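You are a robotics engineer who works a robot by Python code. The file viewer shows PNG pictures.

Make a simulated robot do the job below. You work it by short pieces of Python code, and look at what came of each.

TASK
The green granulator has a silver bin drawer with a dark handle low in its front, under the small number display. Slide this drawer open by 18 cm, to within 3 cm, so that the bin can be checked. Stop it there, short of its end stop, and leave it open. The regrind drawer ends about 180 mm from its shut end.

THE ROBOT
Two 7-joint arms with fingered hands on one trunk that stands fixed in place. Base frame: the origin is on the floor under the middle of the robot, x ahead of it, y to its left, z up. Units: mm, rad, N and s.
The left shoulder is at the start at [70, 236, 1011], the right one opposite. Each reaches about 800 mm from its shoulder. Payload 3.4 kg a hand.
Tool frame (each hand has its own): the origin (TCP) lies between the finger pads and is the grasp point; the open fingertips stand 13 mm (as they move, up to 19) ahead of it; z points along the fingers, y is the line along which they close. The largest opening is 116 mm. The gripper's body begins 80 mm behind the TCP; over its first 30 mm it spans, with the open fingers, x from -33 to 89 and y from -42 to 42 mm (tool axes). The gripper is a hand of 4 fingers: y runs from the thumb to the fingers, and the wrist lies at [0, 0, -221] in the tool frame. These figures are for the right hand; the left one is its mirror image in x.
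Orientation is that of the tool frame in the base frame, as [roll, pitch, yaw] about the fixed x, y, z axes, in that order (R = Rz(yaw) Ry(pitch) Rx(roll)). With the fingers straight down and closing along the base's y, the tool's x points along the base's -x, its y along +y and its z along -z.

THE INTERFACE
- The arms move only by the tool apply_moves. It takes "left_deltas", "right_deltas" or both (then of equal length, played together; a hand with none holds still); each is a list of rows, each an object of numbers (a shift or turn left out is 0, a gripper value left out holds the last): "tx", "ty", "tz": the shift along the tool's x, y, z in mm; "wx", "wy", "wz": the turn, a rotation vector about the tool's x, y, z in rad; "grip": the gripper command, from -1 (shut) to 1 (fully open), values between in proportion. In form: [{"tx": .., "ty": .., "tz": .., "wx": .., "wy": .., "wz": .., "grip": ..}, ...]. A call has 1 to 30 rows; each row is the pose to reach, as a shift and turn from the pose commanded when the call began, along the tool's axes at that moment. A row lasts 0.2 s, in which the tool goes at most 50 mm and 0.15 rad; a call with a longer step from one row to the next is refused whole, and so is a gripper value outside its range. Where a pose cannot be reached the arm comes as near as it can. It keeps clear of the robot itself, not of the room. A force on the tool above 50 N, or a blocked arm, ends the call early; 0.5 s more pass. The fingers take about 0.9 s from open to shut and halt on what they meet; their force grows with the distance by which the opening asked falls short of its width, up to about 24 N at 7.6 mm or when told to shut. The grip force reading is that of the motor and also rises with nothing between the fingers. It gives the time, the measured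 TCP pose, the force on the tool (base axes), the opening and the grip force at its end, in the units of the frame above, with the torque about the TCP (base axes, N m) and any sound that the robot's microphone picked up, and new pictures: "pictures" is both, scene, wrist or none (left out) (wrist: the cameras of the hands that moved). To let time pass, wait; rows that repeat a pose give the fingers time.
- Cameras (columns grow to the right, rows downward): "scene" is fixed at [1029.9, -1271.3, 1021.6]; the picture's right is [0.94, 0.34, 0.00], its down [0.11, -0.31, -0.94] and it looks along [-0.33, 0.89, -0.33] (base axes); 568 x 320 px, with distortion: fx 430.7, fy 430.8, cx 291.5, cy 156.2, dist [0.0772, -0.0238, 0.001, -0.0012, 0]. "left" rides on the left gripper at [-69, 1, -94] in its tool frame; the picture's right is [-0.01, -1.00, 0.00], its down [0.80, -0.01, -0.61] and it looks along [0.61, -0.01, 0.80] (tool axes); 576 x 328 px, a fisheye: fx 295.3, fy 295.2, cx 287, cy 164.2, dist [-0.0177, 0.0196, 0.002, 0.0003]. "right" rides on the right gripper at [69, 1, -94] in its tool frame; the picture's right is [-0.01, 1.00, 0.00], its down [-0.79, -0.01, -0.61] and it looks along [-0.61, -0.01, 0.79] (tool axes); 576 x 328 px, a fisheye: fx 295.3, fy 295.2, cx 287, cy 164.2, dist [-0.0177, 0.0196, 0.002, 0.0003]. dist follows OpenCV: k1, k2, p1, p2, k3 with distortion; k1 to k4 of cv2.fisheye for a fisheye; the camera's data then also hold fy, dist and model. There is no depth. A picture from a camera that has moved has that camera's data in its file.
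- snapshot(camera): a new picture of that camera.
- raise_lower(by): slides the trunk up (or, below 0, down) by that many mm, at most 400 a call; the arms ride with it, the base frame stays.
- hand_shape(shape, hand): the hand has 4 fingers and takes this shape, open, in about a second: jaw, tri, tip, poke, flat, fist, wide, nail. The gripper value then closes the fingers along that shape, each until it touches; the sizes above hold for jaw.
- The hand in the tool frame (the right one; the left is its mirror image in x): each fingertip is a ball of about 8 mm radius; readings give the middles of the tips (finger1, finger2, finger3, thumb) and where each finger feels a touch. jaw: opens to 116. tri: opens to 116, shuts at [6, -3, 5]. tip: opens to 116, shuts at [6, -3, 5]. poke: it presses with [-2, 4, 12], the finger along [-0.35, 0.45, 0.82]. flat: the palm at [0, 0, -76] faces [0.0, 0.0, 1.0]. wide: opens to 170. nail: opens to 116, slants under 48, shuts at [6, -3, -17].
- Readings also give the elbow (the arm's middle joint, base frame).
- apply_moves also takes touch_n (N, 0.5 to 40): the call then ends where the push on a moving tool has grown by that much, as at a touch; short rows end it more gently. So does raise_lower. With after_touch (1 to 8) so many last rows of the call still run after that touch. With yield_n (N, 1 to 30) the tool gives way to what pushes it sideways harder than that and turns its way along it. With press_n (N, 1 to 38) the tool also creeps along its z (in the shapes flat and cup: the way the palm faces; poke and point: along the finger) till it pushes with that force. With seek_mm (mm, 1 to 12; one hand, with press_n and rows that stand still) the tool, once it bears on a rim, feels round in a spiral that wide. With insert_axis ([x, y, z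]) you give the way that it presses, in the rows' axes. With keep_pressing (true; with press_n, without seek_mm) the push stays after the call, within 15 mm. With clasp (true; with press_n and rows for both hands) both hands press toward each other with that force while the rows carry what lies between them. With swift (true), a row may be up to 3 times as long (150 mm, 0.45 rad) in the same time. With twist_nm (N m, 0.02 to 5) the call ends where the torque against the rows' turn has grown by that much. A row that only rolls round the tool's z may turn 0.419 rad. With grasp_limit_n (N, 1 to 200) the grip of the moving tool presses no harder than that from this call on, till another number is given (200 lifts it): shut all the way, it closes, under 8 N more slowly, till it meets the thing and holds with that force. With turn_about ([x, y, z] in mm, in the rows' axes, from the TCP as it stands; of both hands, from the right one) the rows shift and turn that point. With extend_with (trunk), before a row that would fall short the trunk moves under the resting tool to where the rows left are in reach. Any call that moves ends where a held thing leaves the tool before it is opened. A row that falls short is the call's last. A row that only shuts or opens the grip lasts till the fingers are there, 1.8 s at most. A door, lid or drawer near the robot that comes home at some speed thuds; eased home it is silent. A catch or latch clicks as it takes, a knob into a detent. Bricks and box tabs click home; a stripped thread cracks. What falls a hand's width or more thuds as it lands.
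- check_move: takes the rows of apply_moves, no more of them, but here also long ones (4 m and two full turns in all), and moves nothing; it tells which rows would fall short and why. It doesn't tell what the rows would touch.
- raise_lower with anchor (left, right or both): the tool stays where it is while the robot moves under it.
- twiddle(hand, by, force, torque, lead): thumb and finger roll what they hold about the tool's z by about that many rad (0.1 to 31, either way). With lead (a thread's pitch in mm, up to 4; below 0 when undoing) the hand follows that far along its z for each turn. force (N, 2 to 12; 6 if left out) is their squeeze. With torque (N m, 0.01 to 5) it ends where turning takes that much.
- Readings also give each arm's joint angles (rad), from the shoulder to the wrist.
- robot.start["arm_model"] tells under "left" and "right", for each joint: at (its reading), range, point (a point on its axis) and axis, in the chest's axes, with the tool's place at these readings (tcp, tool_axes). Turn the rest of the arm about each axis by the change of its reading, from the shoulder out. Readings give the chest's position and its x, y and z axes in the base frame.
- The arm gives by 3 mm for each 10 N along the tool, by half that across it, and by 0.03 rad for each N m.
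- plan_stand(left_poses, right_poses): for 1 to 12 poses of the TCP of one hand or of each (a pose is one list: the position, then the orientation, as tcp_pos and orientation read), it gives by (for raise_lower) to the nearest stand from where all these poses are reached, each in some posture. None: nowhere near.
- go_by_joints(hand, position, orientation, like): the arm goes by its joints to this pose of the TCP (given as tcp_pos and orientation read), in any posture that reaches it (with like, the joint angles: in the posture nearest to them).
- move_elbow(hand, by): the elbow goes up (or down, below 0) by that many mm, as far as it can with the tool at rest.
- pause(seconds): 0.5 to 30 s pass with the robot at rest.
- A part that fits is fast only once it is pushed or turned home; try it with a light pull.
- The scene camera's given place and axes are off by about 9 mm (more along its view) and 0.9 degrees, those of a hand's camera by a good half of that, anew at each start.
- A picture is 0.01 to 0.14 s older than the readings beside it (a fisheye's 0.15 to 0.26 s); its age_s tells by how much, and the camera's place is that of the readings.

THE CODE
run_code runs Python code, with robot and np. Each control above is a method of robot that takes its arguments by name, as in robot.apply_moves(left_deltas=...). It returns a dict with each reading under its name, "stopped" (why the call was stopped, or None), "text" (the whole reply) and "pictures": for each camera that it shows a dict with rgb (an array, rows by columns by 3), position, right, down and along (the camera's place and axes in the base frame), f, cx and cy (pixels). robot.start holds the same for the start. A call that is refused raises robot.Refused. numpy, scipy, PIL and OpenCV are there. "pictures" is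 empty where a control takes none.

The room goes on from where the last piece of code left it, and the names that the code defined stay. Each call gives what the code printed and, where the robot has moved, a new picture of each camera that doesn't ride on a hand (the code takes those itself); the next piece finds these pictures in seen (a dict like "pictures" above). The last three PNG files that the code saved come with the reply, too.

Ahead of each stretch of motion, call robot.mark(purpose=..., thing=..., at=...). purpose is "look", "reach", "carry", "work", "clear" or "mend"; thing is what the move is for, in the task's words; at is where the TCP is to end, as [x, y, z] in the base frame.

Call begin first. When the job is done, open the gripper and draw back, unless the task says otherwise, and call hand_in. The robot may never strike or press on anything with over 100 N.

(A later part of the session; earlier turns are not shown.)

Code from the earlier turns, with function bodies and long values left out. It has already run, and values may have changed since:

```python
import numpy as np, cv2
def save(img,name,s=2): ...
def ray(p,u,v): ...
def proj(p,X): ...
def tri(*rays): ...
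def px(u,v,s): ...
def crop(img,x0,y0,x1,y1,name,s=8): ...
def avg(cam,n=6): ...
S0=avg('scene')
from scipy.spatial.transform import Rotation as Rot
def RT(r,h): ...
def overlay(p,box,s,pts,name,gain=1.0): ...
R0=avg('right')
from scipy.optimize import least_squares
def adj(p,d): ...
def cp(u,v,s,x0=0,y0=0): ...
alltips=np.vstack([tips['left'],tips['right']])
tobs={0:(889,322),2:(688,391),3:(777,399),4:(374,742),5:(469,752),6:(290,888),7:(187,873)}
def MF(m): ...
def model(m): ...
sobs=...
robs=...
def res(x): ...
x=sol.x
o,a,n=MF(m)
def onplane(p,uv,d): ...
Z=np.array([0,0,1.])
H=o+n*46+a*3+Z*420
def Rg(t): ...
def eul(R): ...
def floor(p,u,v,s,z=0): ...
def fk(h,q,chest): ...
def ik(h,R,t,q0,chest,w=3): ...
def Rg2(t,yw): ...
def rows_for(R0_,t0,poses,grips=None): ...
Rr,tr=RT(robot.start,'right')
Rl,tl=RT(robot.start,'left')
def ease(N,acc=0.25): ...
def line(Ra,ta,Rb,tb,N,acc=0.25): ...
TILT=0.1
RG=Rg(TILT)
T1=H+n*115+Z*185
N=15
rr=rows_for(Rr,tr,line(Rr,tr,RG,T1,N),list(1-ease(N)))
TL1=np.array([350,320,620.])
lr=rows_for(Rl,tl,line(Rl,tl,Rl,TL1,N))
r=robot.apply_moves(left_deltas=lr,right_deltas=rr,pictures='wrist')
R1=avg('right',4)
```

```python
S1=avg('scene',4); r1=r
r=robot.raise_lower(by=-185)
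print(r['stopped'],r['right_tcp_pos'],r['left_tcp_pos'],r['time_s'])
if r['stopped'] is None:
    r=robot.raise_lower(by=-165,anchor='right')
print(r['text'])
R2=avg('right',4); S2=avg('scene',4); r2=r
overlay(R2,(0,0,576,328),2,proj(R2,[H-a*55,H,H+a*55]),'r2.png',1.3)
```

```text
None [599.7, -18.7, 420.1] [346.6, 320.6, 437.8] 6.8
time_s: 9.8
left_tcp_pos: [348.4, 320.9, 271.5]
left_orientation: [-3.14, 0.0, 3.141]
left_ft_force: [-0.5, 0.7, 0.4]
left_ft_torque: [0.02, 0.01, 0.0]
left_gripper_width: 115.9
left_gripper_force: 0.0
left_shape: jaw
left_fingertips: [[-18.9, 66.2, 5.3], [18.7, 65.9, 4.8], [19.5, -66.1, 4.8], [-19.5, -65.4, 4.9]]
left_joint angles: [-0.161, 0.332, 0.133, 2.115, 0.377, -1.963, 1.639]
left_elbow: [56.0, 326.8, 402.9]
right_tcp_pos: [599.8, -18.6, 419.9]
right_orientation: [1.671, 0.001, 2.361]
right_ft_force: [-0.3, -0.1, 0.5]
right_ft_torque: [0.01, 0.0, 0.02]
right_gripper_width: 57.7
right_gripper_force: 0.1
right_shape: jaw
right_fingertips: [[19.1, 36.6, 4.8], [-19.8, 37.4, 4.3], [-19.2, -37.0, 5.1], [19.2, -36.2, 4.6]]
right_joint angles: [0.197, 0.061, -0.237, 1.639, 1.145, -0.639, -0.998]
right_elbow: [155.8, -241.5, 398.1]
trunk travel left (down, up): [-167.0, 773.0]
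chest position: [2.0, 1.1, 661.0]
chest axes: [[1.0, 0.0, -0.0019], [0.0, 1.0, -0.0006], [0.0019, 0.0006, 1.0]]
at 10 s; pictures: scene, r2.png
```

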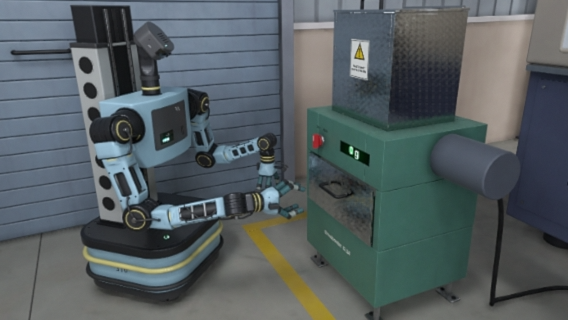

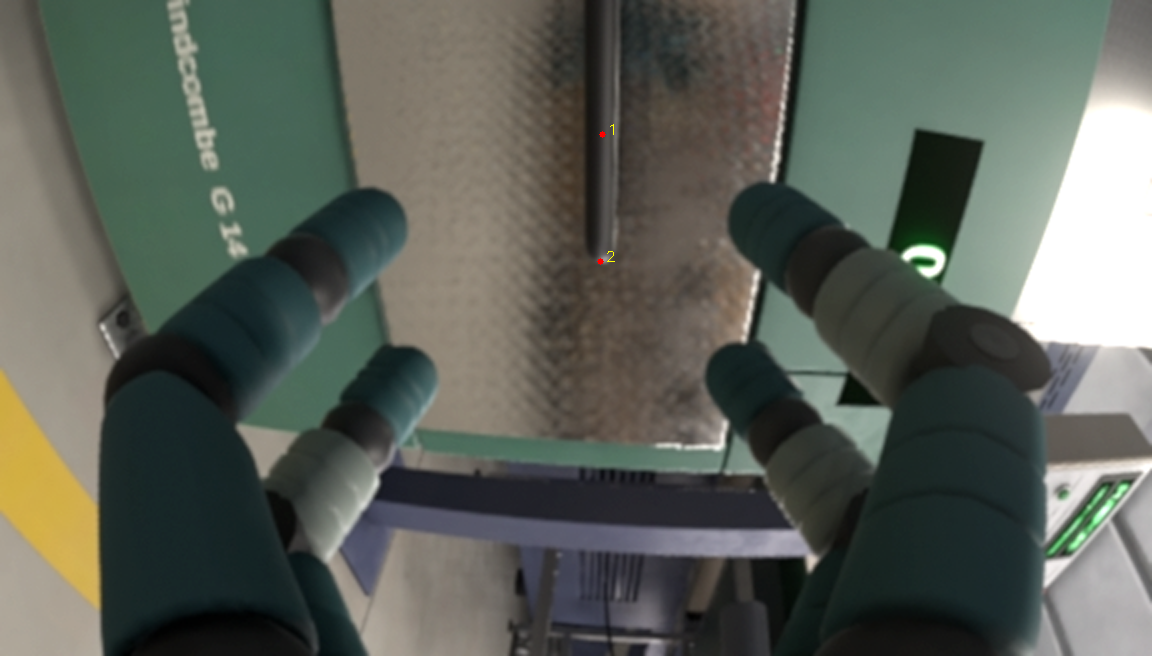

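```python
overlay(R1,(50,0,250,230),5,[],'a1.png',1.6)
overlay(R2,(180,0,500,250),4,[],'a2.png',1.4)
overlay(S2,(250,160,390,255),8,proj(adj(S2,x[:6]),[RT(r2,'right')[0]@np.array(f)+RT(r2,'right')[1] for f in r2['right_fingertips']]),'a3.png',1.5)
```

```text
at 10 s; pictures: a1.png, a2.png, a3.png
```

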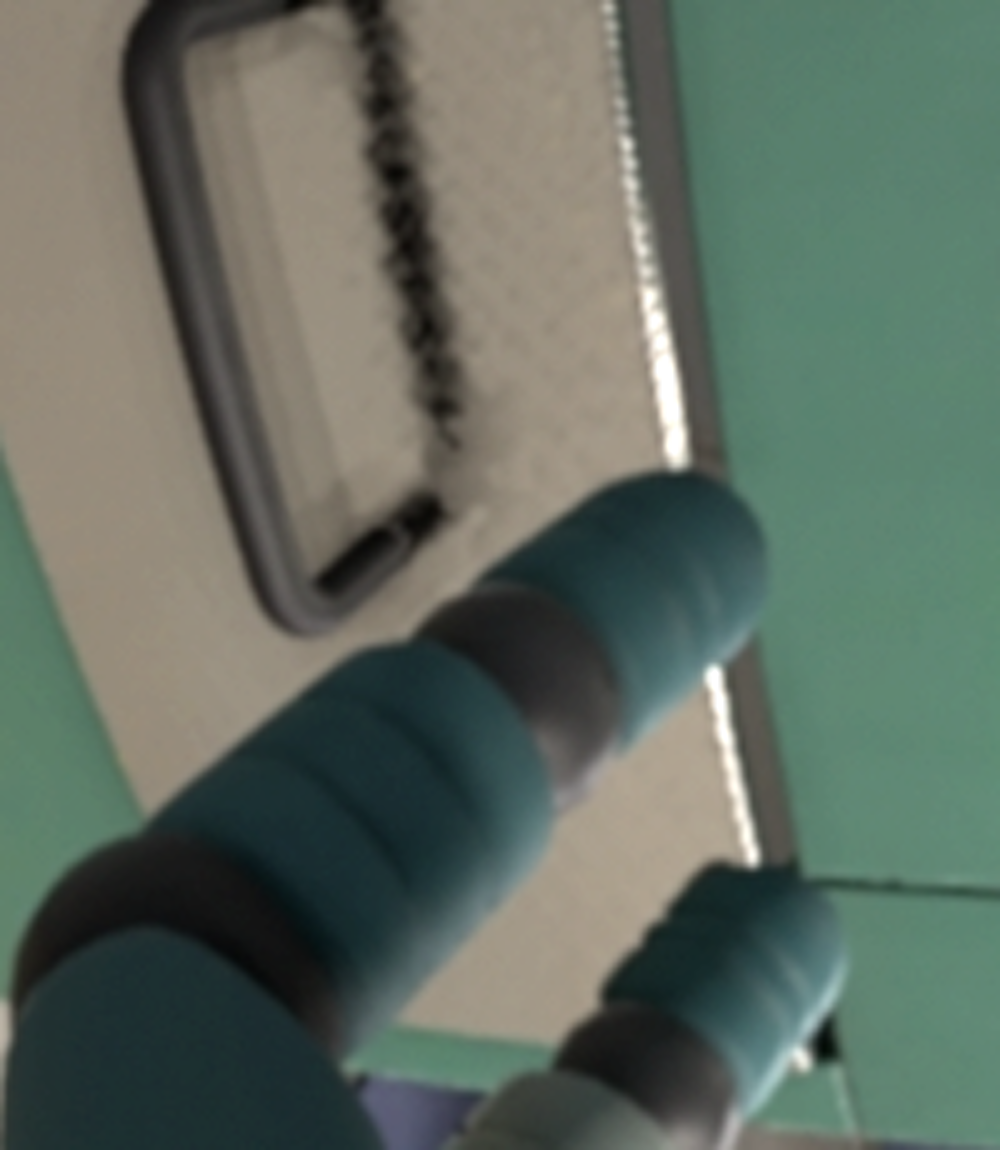

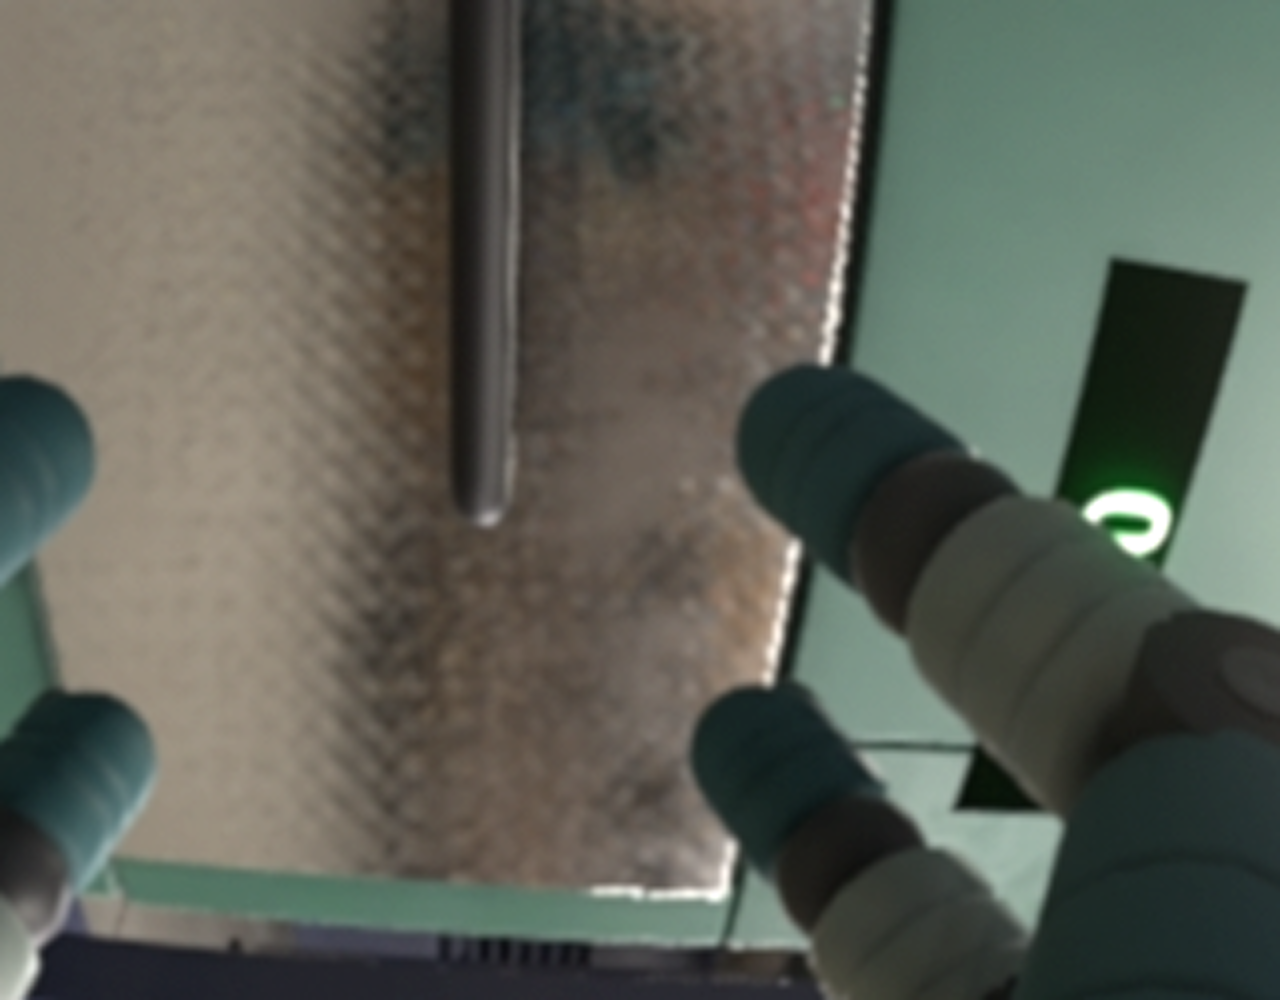

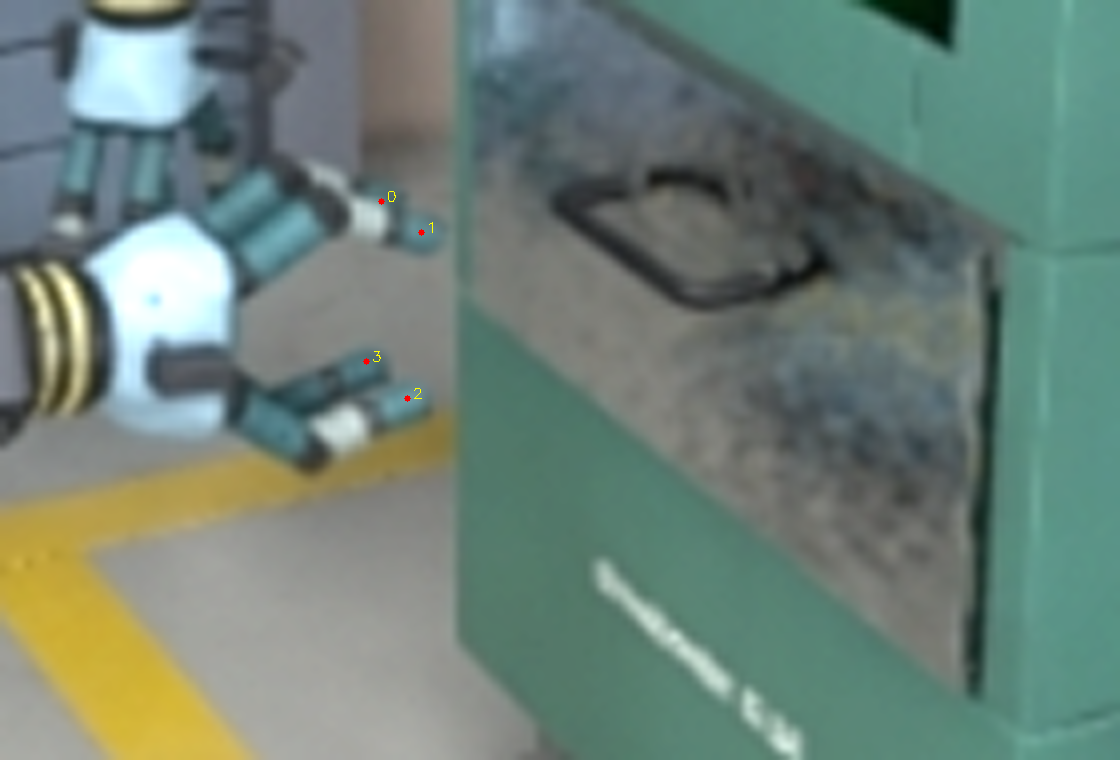

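```python
def adjt(p,rd,d):
    R,_=RT(rd,'right'); return adj(p,np.r_[R@d[:3],R@d[3:6]])
def linedist(p,uv,A,dirv):
    c,v=ray(p,*uv); nn=np.cross(A-c,dirv); nn/=np.linalg.norm(nn); return (v@nn)*p['f']
R1bar=[cp(*q,5,50,0) for q in [(155,100),(175,200),(201,300),(229,400),(257,500),(275,560)]]
R2bar=[cp(*q,4,180,0) for q in [(486,20),(486,200),(485,400),(483,480)]]
Sbar=[cp(*q,20,310,170) for q in [(260,350),(365,428),(460,500)]]
tips2=np.array([RT(r2,'right')[0]@np.array(f)+RT(r2,'right')[1] for f in r2['right_fingertips']])
t2obs={1:cp(422,237,8,250,160),2:cp(413,400,8,250,160),3:cp(373,364,8,250,160)}
def res2(y):
    s=adj(S0,y[:6]); c0=adjt(R0,robot.start,y[6:12]); c1=adjt(R1,r1,y[6:12]); c2=adjt(R2,r2,y[6:12]); M=model(y[12:24]); oo,aa,nn=MF(y[12:24])
    f=lambda s_,z,d=0:oo+aa*s_+Z*z+nn*d
    hd,hz,hs,hl,d0,d1,dz0,dz1,dd=y[24:33]; th=y[22]
    out=list(y[:3]/6)+list(y[3:6]/0.01)+list(y[6:9]/3)+list(y[9:12]/0.006)
    for i,ob in tobs.items(): out+=list((proj(s,alltips[i])[0]-cp(*ob,9,190,80))/0.7)
    for i,ob in t2obs.items(): out+=list((proj(s,tips2[i])[0]-ob)/0.7)
    for k,ob in sobs.items(): out+=list((proj(s,M[k])[0]-ob)/0.8)
    for k,ob in robs.items(): out+=list((proj(c0,M[k])[0]-ob)/0.8)
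    D=dict(LB=f(d0,dz0,dd),LT=f(d0,dz1,dd),RB=f(d1,dz0,dd),RT=f(d1,dz1,dd))
    for k,ob in dict(LB=cp(503,98,2),LT=cp(595,98,2),RB=cp(525,391,2),RT=cp(591,395,2)).items(): out+=list((proj(c1,D[k])[0]-ob)/0.6)
    for k,ob in dict(LB=cp(1112,257,4,180,0),LT=cp(1249,283,4,180,0),RB=cp(953,809,4,180,0)).items(): out+=list((proj(c2,D[k])[0]-ob)/0.6)
    for k,ob in dict(LB=cp(362,208,8,295,125),LT=cp(364,122,8,295,125),RB=cp(593,331,8,295,125),RT=cp(598,237,8,295,125)).items(): out+=list((proj(s,D[k])[0]-ob)/0.6)
    out+=list((proj(c2,M['dTR'])[0]-cp(724,896,4,180,0))/0.8)+list((proj(c1,M['dTR'])[0]-cp(805,1066,5,50,0))/1)
    out+=list((proj(c1,M['TR'])[0]-cp(684,471,2))/0.8)+list((proj(c1,M['BR'])[0]-cp(64,391,2))/1)
    B=f(0,hz,hd)
    out+=[linedist(c1,q,B,aa)/0.6 for q in R1bar]+[linedist(c2,q,B,aa)/0.6 for q in R2bar]+[linedist(s,q,B,aa)/0.6 for q in Sbar]
    out+=list((proj(c1,f(hs+hl,hz,th))[0]-cp(392,546,5,50,0))/1.2)+list((proj(c1,f(hs-hl,hz,th))[0]-cp(285,-5,5,50,0))/2)
    out+=list((proj(s,f(hs+hl,hz,th))[0]-cp(735,505,20,310,170))/1)+list((proj(s,f(hs-hl,hz,th))[0]-cp(400,262,20,310,170))/1)
    out+=[(dd-1)/1]
    return np.array(out)
y0=np.r_[x[:6],np.zeros(6),x[18:30],46,420,3,55,-20,150,560,600,1]
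sol=least_squares(res2,y0,x_scale='jac',loss='soft_l1'); y=sol.x
np.set_printoptions(suppress=True,linewidth=160)
print(y.round(4)); print(res2(y).round(1))
sd=np.sqrt(np.diag(np.linalg.inv(sol.jac.T@sol.jac))); print(sd.round(3))
o2,a2,n2=MF(y[12:24]); H2=o2+n2*y[24]+Z*y[25]+a2*y[26]
print('bar',H2,'old',H,'yaw',np.degrees(y[14]),'gap bar centre-face',y[24]-y[22],'half len',y[27])
```

```text
[ -0.4149   4.8568  -0.2195   0.0013   0.0113  -0.0092  -6.4139  -0.1382   7.9371  -0.0021   0.0099   0.0021 709.7773  98.7864   0.7889 237.9904  91.5889
 296.5345 658.895  207.6744 302.6218 492.8774   6.4925 399.5842  44.5395 419.8837   1.0095  59.3838   5.1452 173.9217 559.5454 598.5658   1.1081]
[-0.1  0.8 -0.   0.1  1.1 -0.9 -2.1 -0.   2.6 -0.3  1.6  0.4  0.6  1.   0.1  0.8  0.5  0.7 -0.  -0.1  0.6  0.4  0.   0.  -0.1 -0.1  0.3 -0.6 -0.7 -0.1 -1.
 -0.3 -0.1  0.4 -1.6  0.5 -0.1  0.  -0.  -1.4 -0.1 -0.4  0.  -0.1 -0.3  0.2  0.8 -0.3  0.4  0.2  0.2 -1.2 -0.3 -1.1  0.2 -0.  -0.   0.2 -0.1  0.3  0.1 -0.4
  0.1 -0.3  0.1  0.8  0.2 -1.6  0.5 -0.2 -0.7  0.1 -0.4 -0.6  0.6 -0.4  0.1  0.3  0.2 -0.1 -0.2  0.8 -0.2  0.3 -0.1 -0.1  0.3  0.5  0.3 -0.1 -0.8 -0.   1.
  0.6 -0.5 -0.8  0.3  0.9  0.3  0.7  0.  -0.6 -0.4 -0.3  0.3 -0.  -0.3  0.1 -0.1  0.1  0.4  0.4 -0.  -0.9  0.3 -0.4  0.  -1.4  0.1  0.1]
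[4.523 4.671 3.972 0.003 0.003 0.003 2.448 1.467 1.566 0.003 0.004 0.002 1.565 1.625 0.003 1.074 2.619 2.18  1.377 1.239 2.357 1.388 1.318 3.665 1.309 1.143
 1.7   1.268 1.134 1.125 1.066 1.088 0.816]
bar [679.10942307  66.47118191 419.88374376] old [681.23749378  62.25791824 420.        ] yaw 45.19990228244539 gap bar centre-face 38.04703542318188 half len 59.38382093609645
at 10 s; pictures: none, as the robot has not moved
```

```python
o,a,n,H=o2,a2,n2,H2
RG=Rg(TILT)
G=H+RG[:,2]*11
Rn,tn=RT(r2,'right')
poses=line(Rn,tn,RG,G,7,0.35)+[(RG,G)]*2
rows=rows_for(Rn,tn,poses,[0]*8+[-1])
print(robot.check_move(right_deltas=rows)['text'])
robot.mark(purpose='reach',thing='dark handle of the bin drawer',at=[float(v) for v in G])
r=robot.apply_moves(right_deltas=rows,pictures='wrist'); r3=r
print(r['text'])
R3=avg('right',3); S3=avg('scene',4)
overlay(R3,(0,0,576,328),2,[],'r3.png',1.3)
overlay(S3,(250,140,390,255),8,[],'s3.png',1.5)
```

```text
every row is in reach
right fingertips at the last pose, as now bent (base frame): [[679.0, 94.0, 456.0], [706.0, 67.0, 456.0], [701.0, 62.0, 383.0], [674.0, 89.0, 383.0]]
time_s: 14.4
left_tcp_pos: [347.9, 320.2, 270.4]
left_orientation: [-3.14, 0.0, -3.14]
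left_ft_force: [-0.7, -0.2, 0.6]
left_mean force: [0.14, 0.04, -0.14]
left_ft_torque: [0.0, 0.0, 0.0]
left_gripper_width: 115.9
left_gripper_force: 0.2
left_shape: jaw
left_fingertips: [[-18.9, 66.2, 5.3], [18.7, 65.9, 4.8], [19.5, -66.1, 4.8], [-19.5, -65.4, 4.9]]
left_joint angles: [-0.162, 0.332, 0.133, 2.115, 0.377, -1.963, 1.639]
left_elbow: [56.0, 326.8, 402.9]
right_tcp_pos: [685.9, 77.0, 417.8]
right_orientation: [1.671, 0.002, 2.363]
right_ft_force: [0.9, 1.4, 0.4]
right_mean force: [0.23, 0.16, -0.13]
right_ft_torque: [-0.01, 0.0, -0.01]
right_gripper_width: 0.1
right_gripper_force: 24.4
right_shape: jaw
right_fingertips: [[19.3, 4.9, 4.4], [-19.0, 4.4, 3.5], [-19.5, -3.5, 4.2], [19.2, -3.1, 3.8]]
right_joint angles: [0.595, -0.168, -0.298, 1.012, 1.272, -0.473, -1.251]
right_elbow: [244.7, -181.2, 456.2]
right joints allow a turn about the tool's z of: [0.698, -1.745]
trunk travel left (down, up): [-167.0, 773.0]
chest position: [2.5, 1.4, 661.1]
chest axes: [[1.0, 0.0001, -0.0026], [-0.0001, 1.0, -0.0011], [0.0026, 0.0011, 1.0]]
at 14 s; pictures: scene, r3.png, s3.png
```

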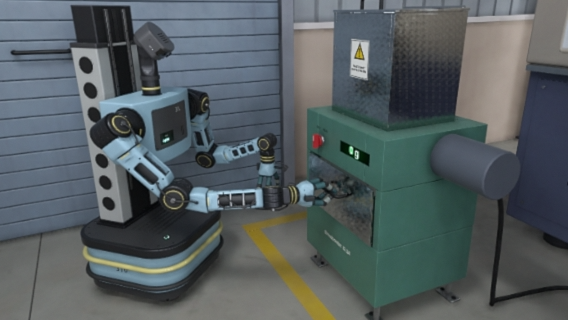

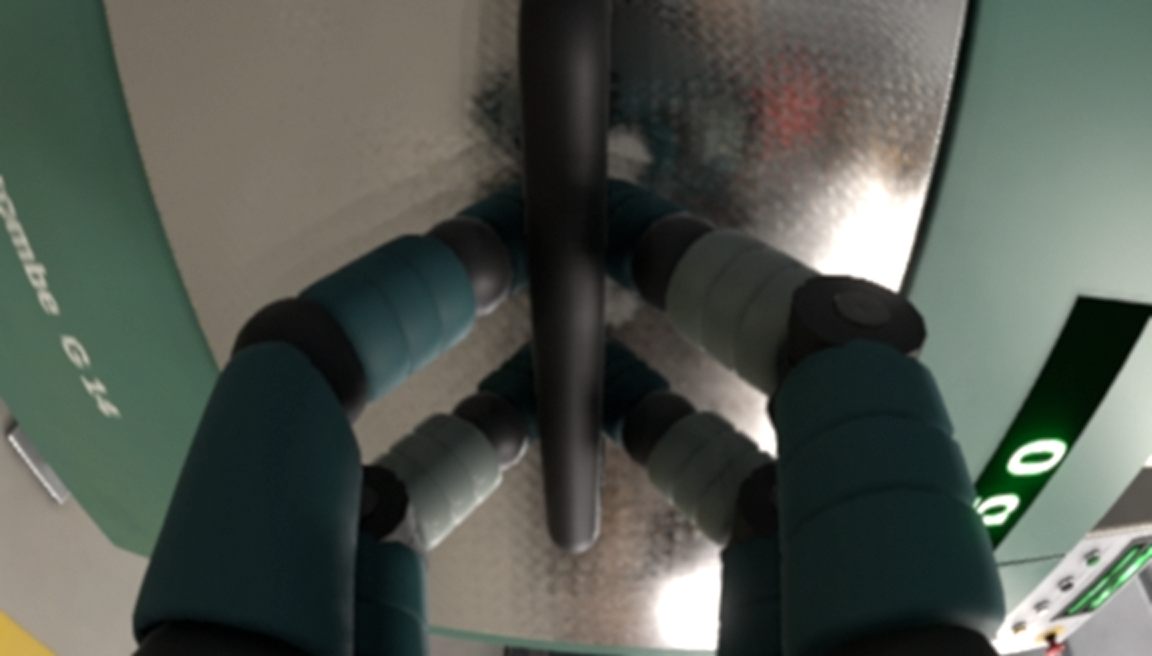

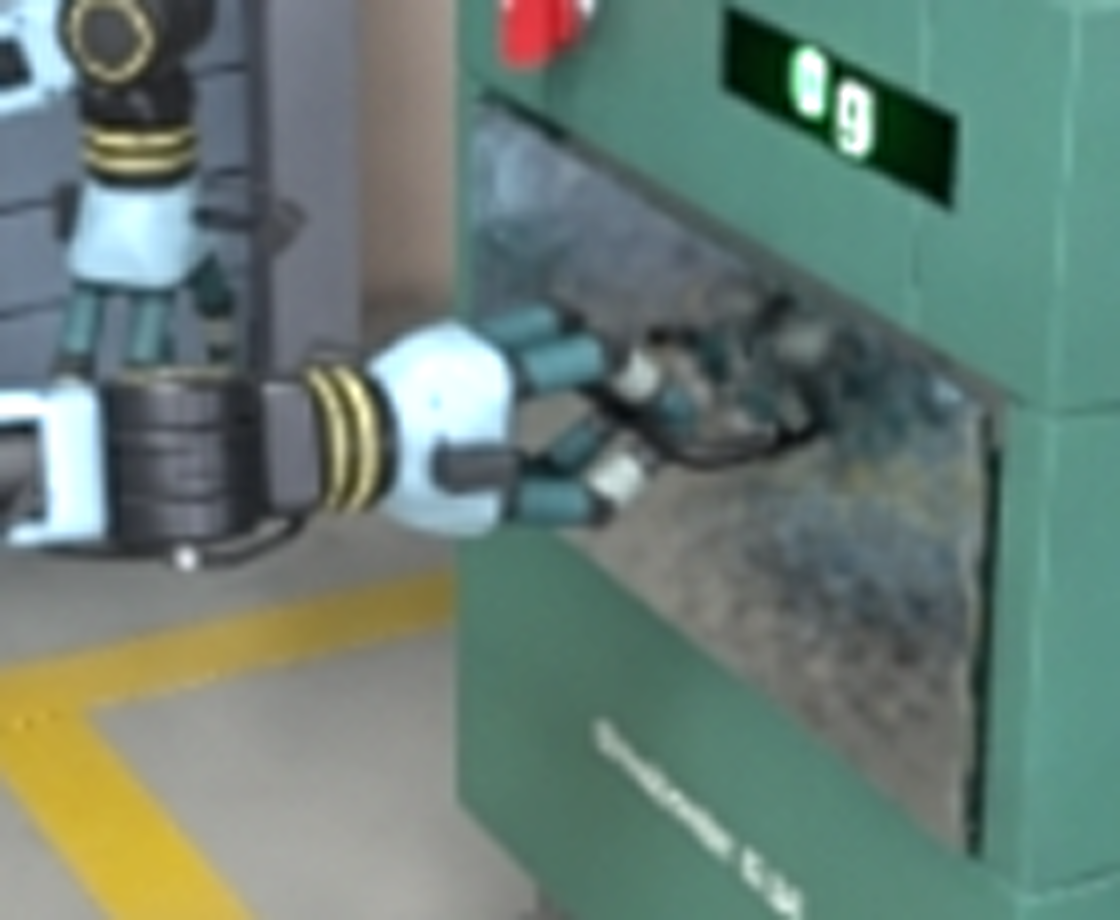

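```python
Rn,tn=RT(r3,'right')
steps=np.array([2,4,5,6,8,10,12,13,13,13,13,13,13,12,11,10,8,6,5,3,2,1.]); ss=np.cumsum(steps); print(ss[-1])
poses=[(Rn,tn+n*s) for s in ss]
rows=rows_for(Rn,tn,poses)
c=robot.check_move(right_deltas=rows)['text']; print(c)
if 'every row is in reach' in c:
    robot.mark(purpose='work',thing='bin drawer: slide it open by 18 cm',at=[float(v) for v in poses[-1][1]])
    r=robot.apply_moves(right_deltas=rows,pictures='wrist'); r4=r
    print(r['text']); print('travel',(np.array(r['right_tcp_pos'])-tn)@n)
    R4=avg('right',3); S4=avg('scene',4)
    overlay(R4,(0,0,576,328),2,[],'r4.png',1.3)
    M=model(y[12:24]); Sc=adj(S4,y[:6])
    overlay(S4,(220,130,390,280),7,proj(Sc,[M[k]+n*180 for k in ['dTL','dTR','dBR','dBL']]),'s4.png',1.5)
```

```text
183.0
every row is in reach
right fingertips at the last pose, as now bent (base frame): [[547.0, -39.0, 425.0], [574.0, -66.0, 424.0], [573.0, -66.0, 415.0], [546.0, -39.0, 416.0]]
time_s: 19.2
left_tcp_pos: [347.9, 320.1, 270.5]
left_orientation: [-3.14, 0.0, -3.14]
left_ft_force: [0.8, 0.4, 0.3]
left_ft_torque: [-0.01, -0.05, 0.01]
left_gripper_width: 115.9
left_gripper_force: 0.0
left_shape: jaw
left_fingertips: [[-18.9, 66.2, 5.3], [18.7, 65.9, 4.8], [19.5, -66.1, 4.8], [-19.5, -65.4, 4.9]]
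left_joint angles: [-0.162, 0.332, 0.131, 2.114, 0.375, -1.962, 1.639]
left_elbow: [56.0, 326.8, 402.9]
right_tcp_pos: [559.0, -53.4, 417.5]
right_orientation: [1.671, 0.002, 2.363]
right_ft_force: [1.0, 5.1, 1.0]
right_ft_torque: [0.03, -0.04, -0.01]
right_gripper_width: 0.1
right_gripper_force: 23.7
right_shape: jaw
right_fingertips: [[19.4, 4.8, 3.4], [-19.0, 4.4, 3.5], [-19.1, -3.0, 4.6], [19.2, -3.1, 3.8]]
right_joint angles: [0.04, 0.159, -0.192, 1.824, 1.208, -0.658, -0.993]
right_elbow: [108.9, -275.0, 390.9]
right joints allow a turn about the tool's z of: [1.571, -5.411]
trunk travel left (down, up): [-167.0, 773.0]
chest position: [2.3, 1.3, 661.3]
chest axes: [[1.0, 0.0001, -0.0024], [-0.0001, 1.0, -0.0008], [0.0024, 0.0008, 1.0]]
travel 181.9461021507552
at 19 s; pictures: scene, r4.png, s4.png
```

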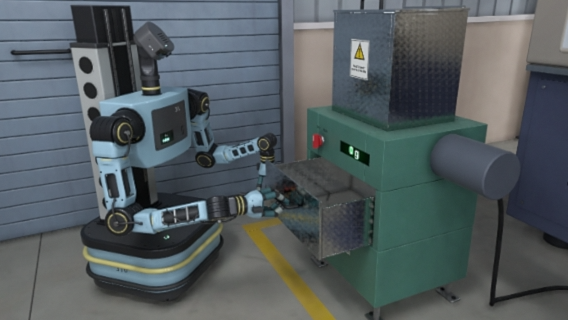

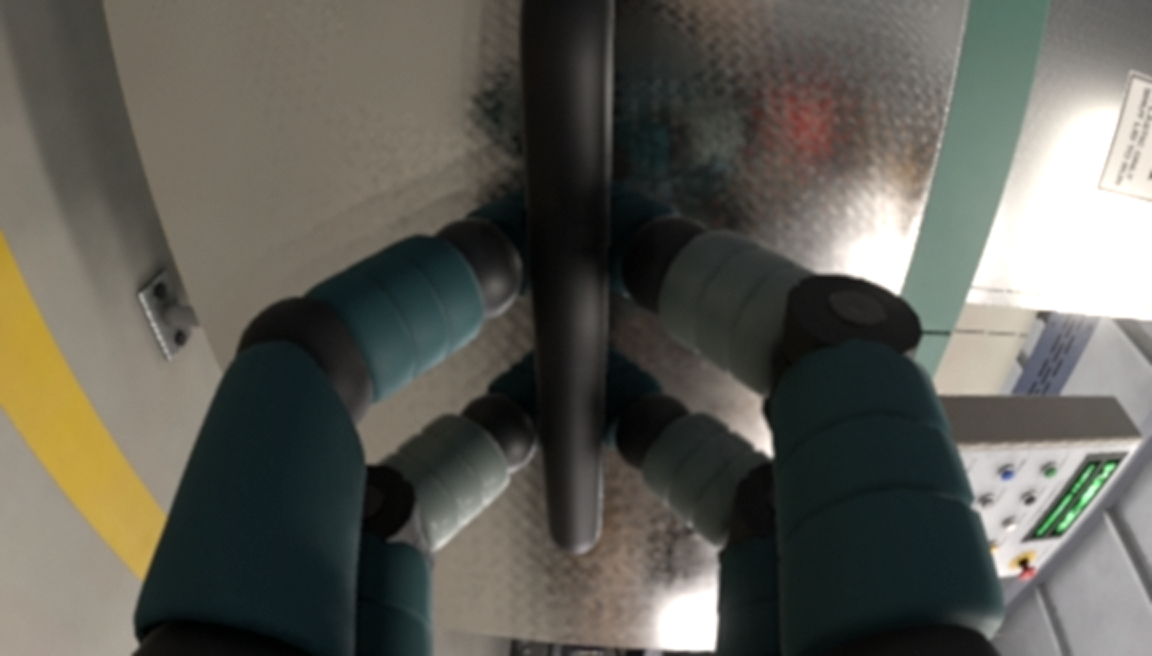

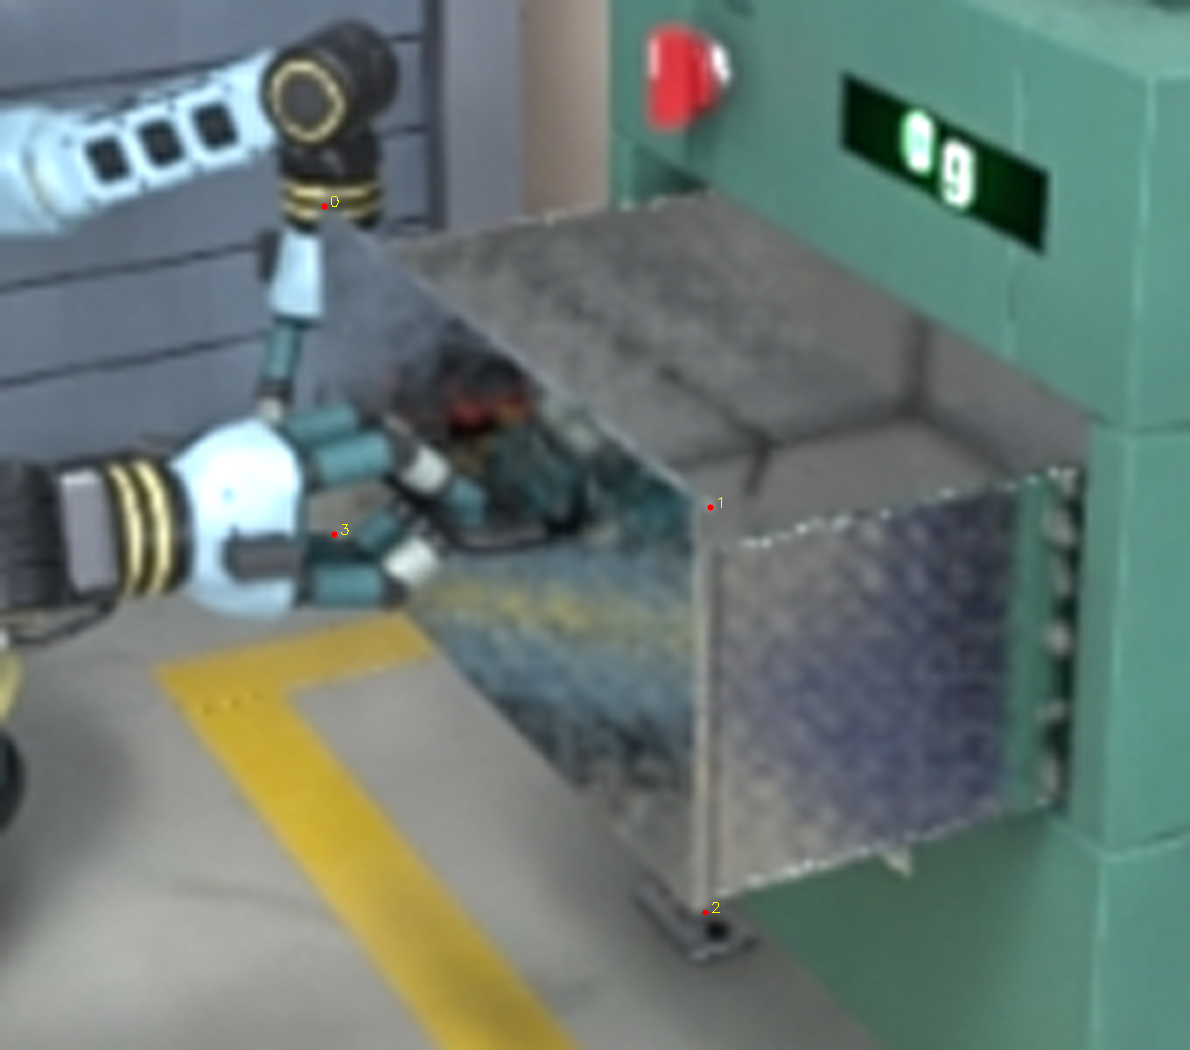

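```python
Rn,tn=RT(r4,'right')
E=tn+n*100
poses=[(Rn,tn)]+line(Rn,tn,Rn,E,6,0.35)
rows=rows_for(Rn,tn,poses,[0,0,0.1,0.4,0.7,1,1])
c=robot.check_move(right_deltas=rows)['text']; print(c)
if 'every row is in reach' in c:
    robot.mark(purpose='clear',thing='dark handle of the bin drawer',at=[float(v) for v in E])
    r=robot.apply_moves(right_deltas=rows,pictures='wrist'); r5=r
    print(r['text'])
    R5=avg('right',3); S5=avg('scene',4)
    c5=adjt(R5,r5,y[6:12]); Sc=adj(S5,y[:6])
    overlay(R5,(0,0,576,328),2,proj(c5,[M[k]+n*182 for k in ['dTR','dBR']]+[H+n*182+a*s for s in (-59,0,59)]),'r5.png',1.3)
    overlay(S5,(220,130,390,280),7,proj(Sc,[M[k]+n*182 for k in ['dTL','dTR','dBR','dBL']]+[H+n*182]),'s5.png',1.5)
```

```text
every row is in reach
right fingertips at the last pose, as now bent (base frame): [[476.0, -110.0, 424.0], [503.0, -136.0, 424.0], [502.0, -137.0, 416.0], [475.0, -110.0, 416.0]]
time_s: 22.8
left_tcp_pos: [347.9, 319.9, 270.8]
left_orientation: [-3.14, 0.0, -3.14]
left_ft_force: [0.0, -0.1, 0.6]
left_ft_torque: [-0.03, -0.02, 0.01]
left_gripper_width: 115.9
left_gripper_force: 0.1
left_shape: jaw
left_fingertips: [[-18.9, 66.2, 5.3], [18.7, 65.9, 4.8], [19.5, -66.1, 4.8], [-19.5, -65.4, 4.9]]
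left_joint angles: [-0.161, 0.332, 0.131, 2.112, 0.375, -1.962, 1.639]
left_elbow: [56.0, 326.8, 402.9]
right_tcp_pos: [486.2, -125.9, 420.0]
right_orientation: [1.671, 0.002, 2.361]
right_ft_force: [-0.3, 0.5, 0.4]
right_ft_torque: [-0.02, 0.02, -0.01]
right_gripper_width: 114.3
right_gripper_force: 0.1
right_shape: jaw
right_fingertips: [[18.2, 66.3, 4.1], [-19.2, 66.2, 4.3], [-19.2, -66.3, 4.8], [19.2, -66.1, 4.5]]
right_joint angles: [-0.257, 0.314, -0.003, 2.073, 1.445, -0.707, -1.098]
right_elbow: [29.1, -320.7, 401.0]
right joints allow a turn about the tool's z of: [4.189, -1.92]
trunk travel left (down, up): [-167.0, 773.0]
chest position: [1.6, 0.8, 661.4]
chest axes: [[1.0, 0.0, -0.0013], [0.0, 1.0, -0.0002], [0.0013, 0.0002, 1.0]]
at 23 s; pictures: scene, r5.png, s5.png
```

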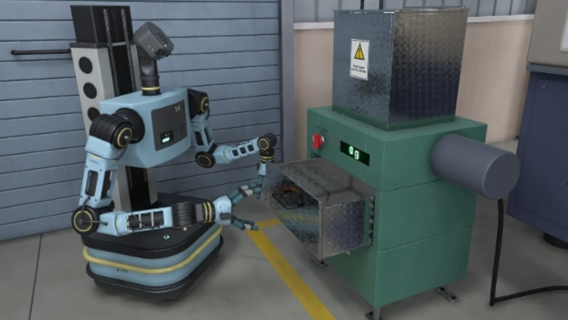

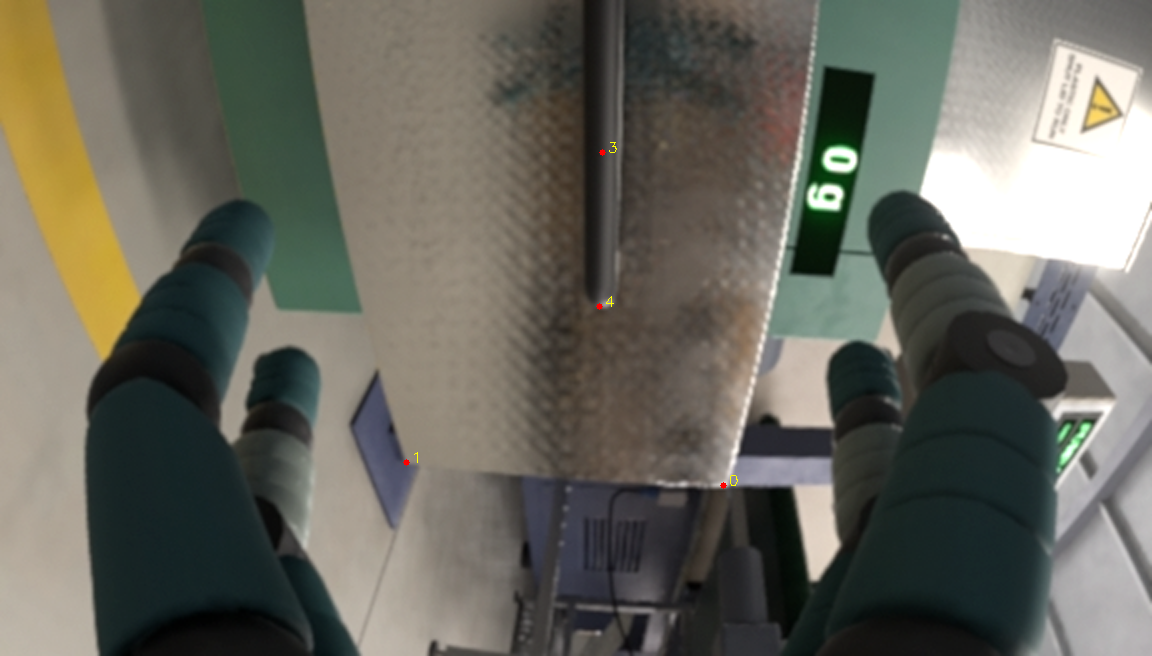

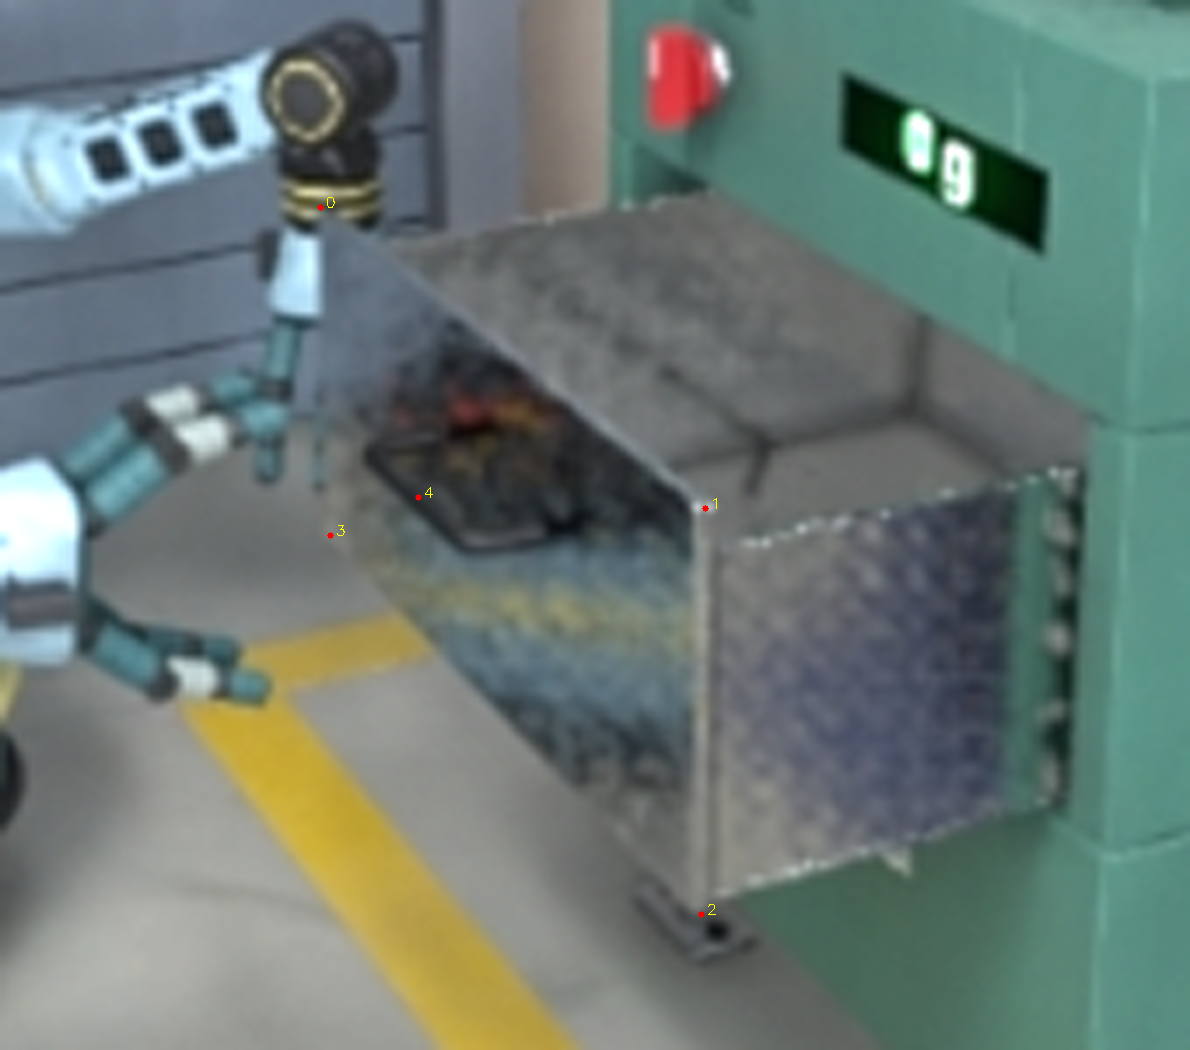

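Request:
hand_in()

```text
Handed in.
```

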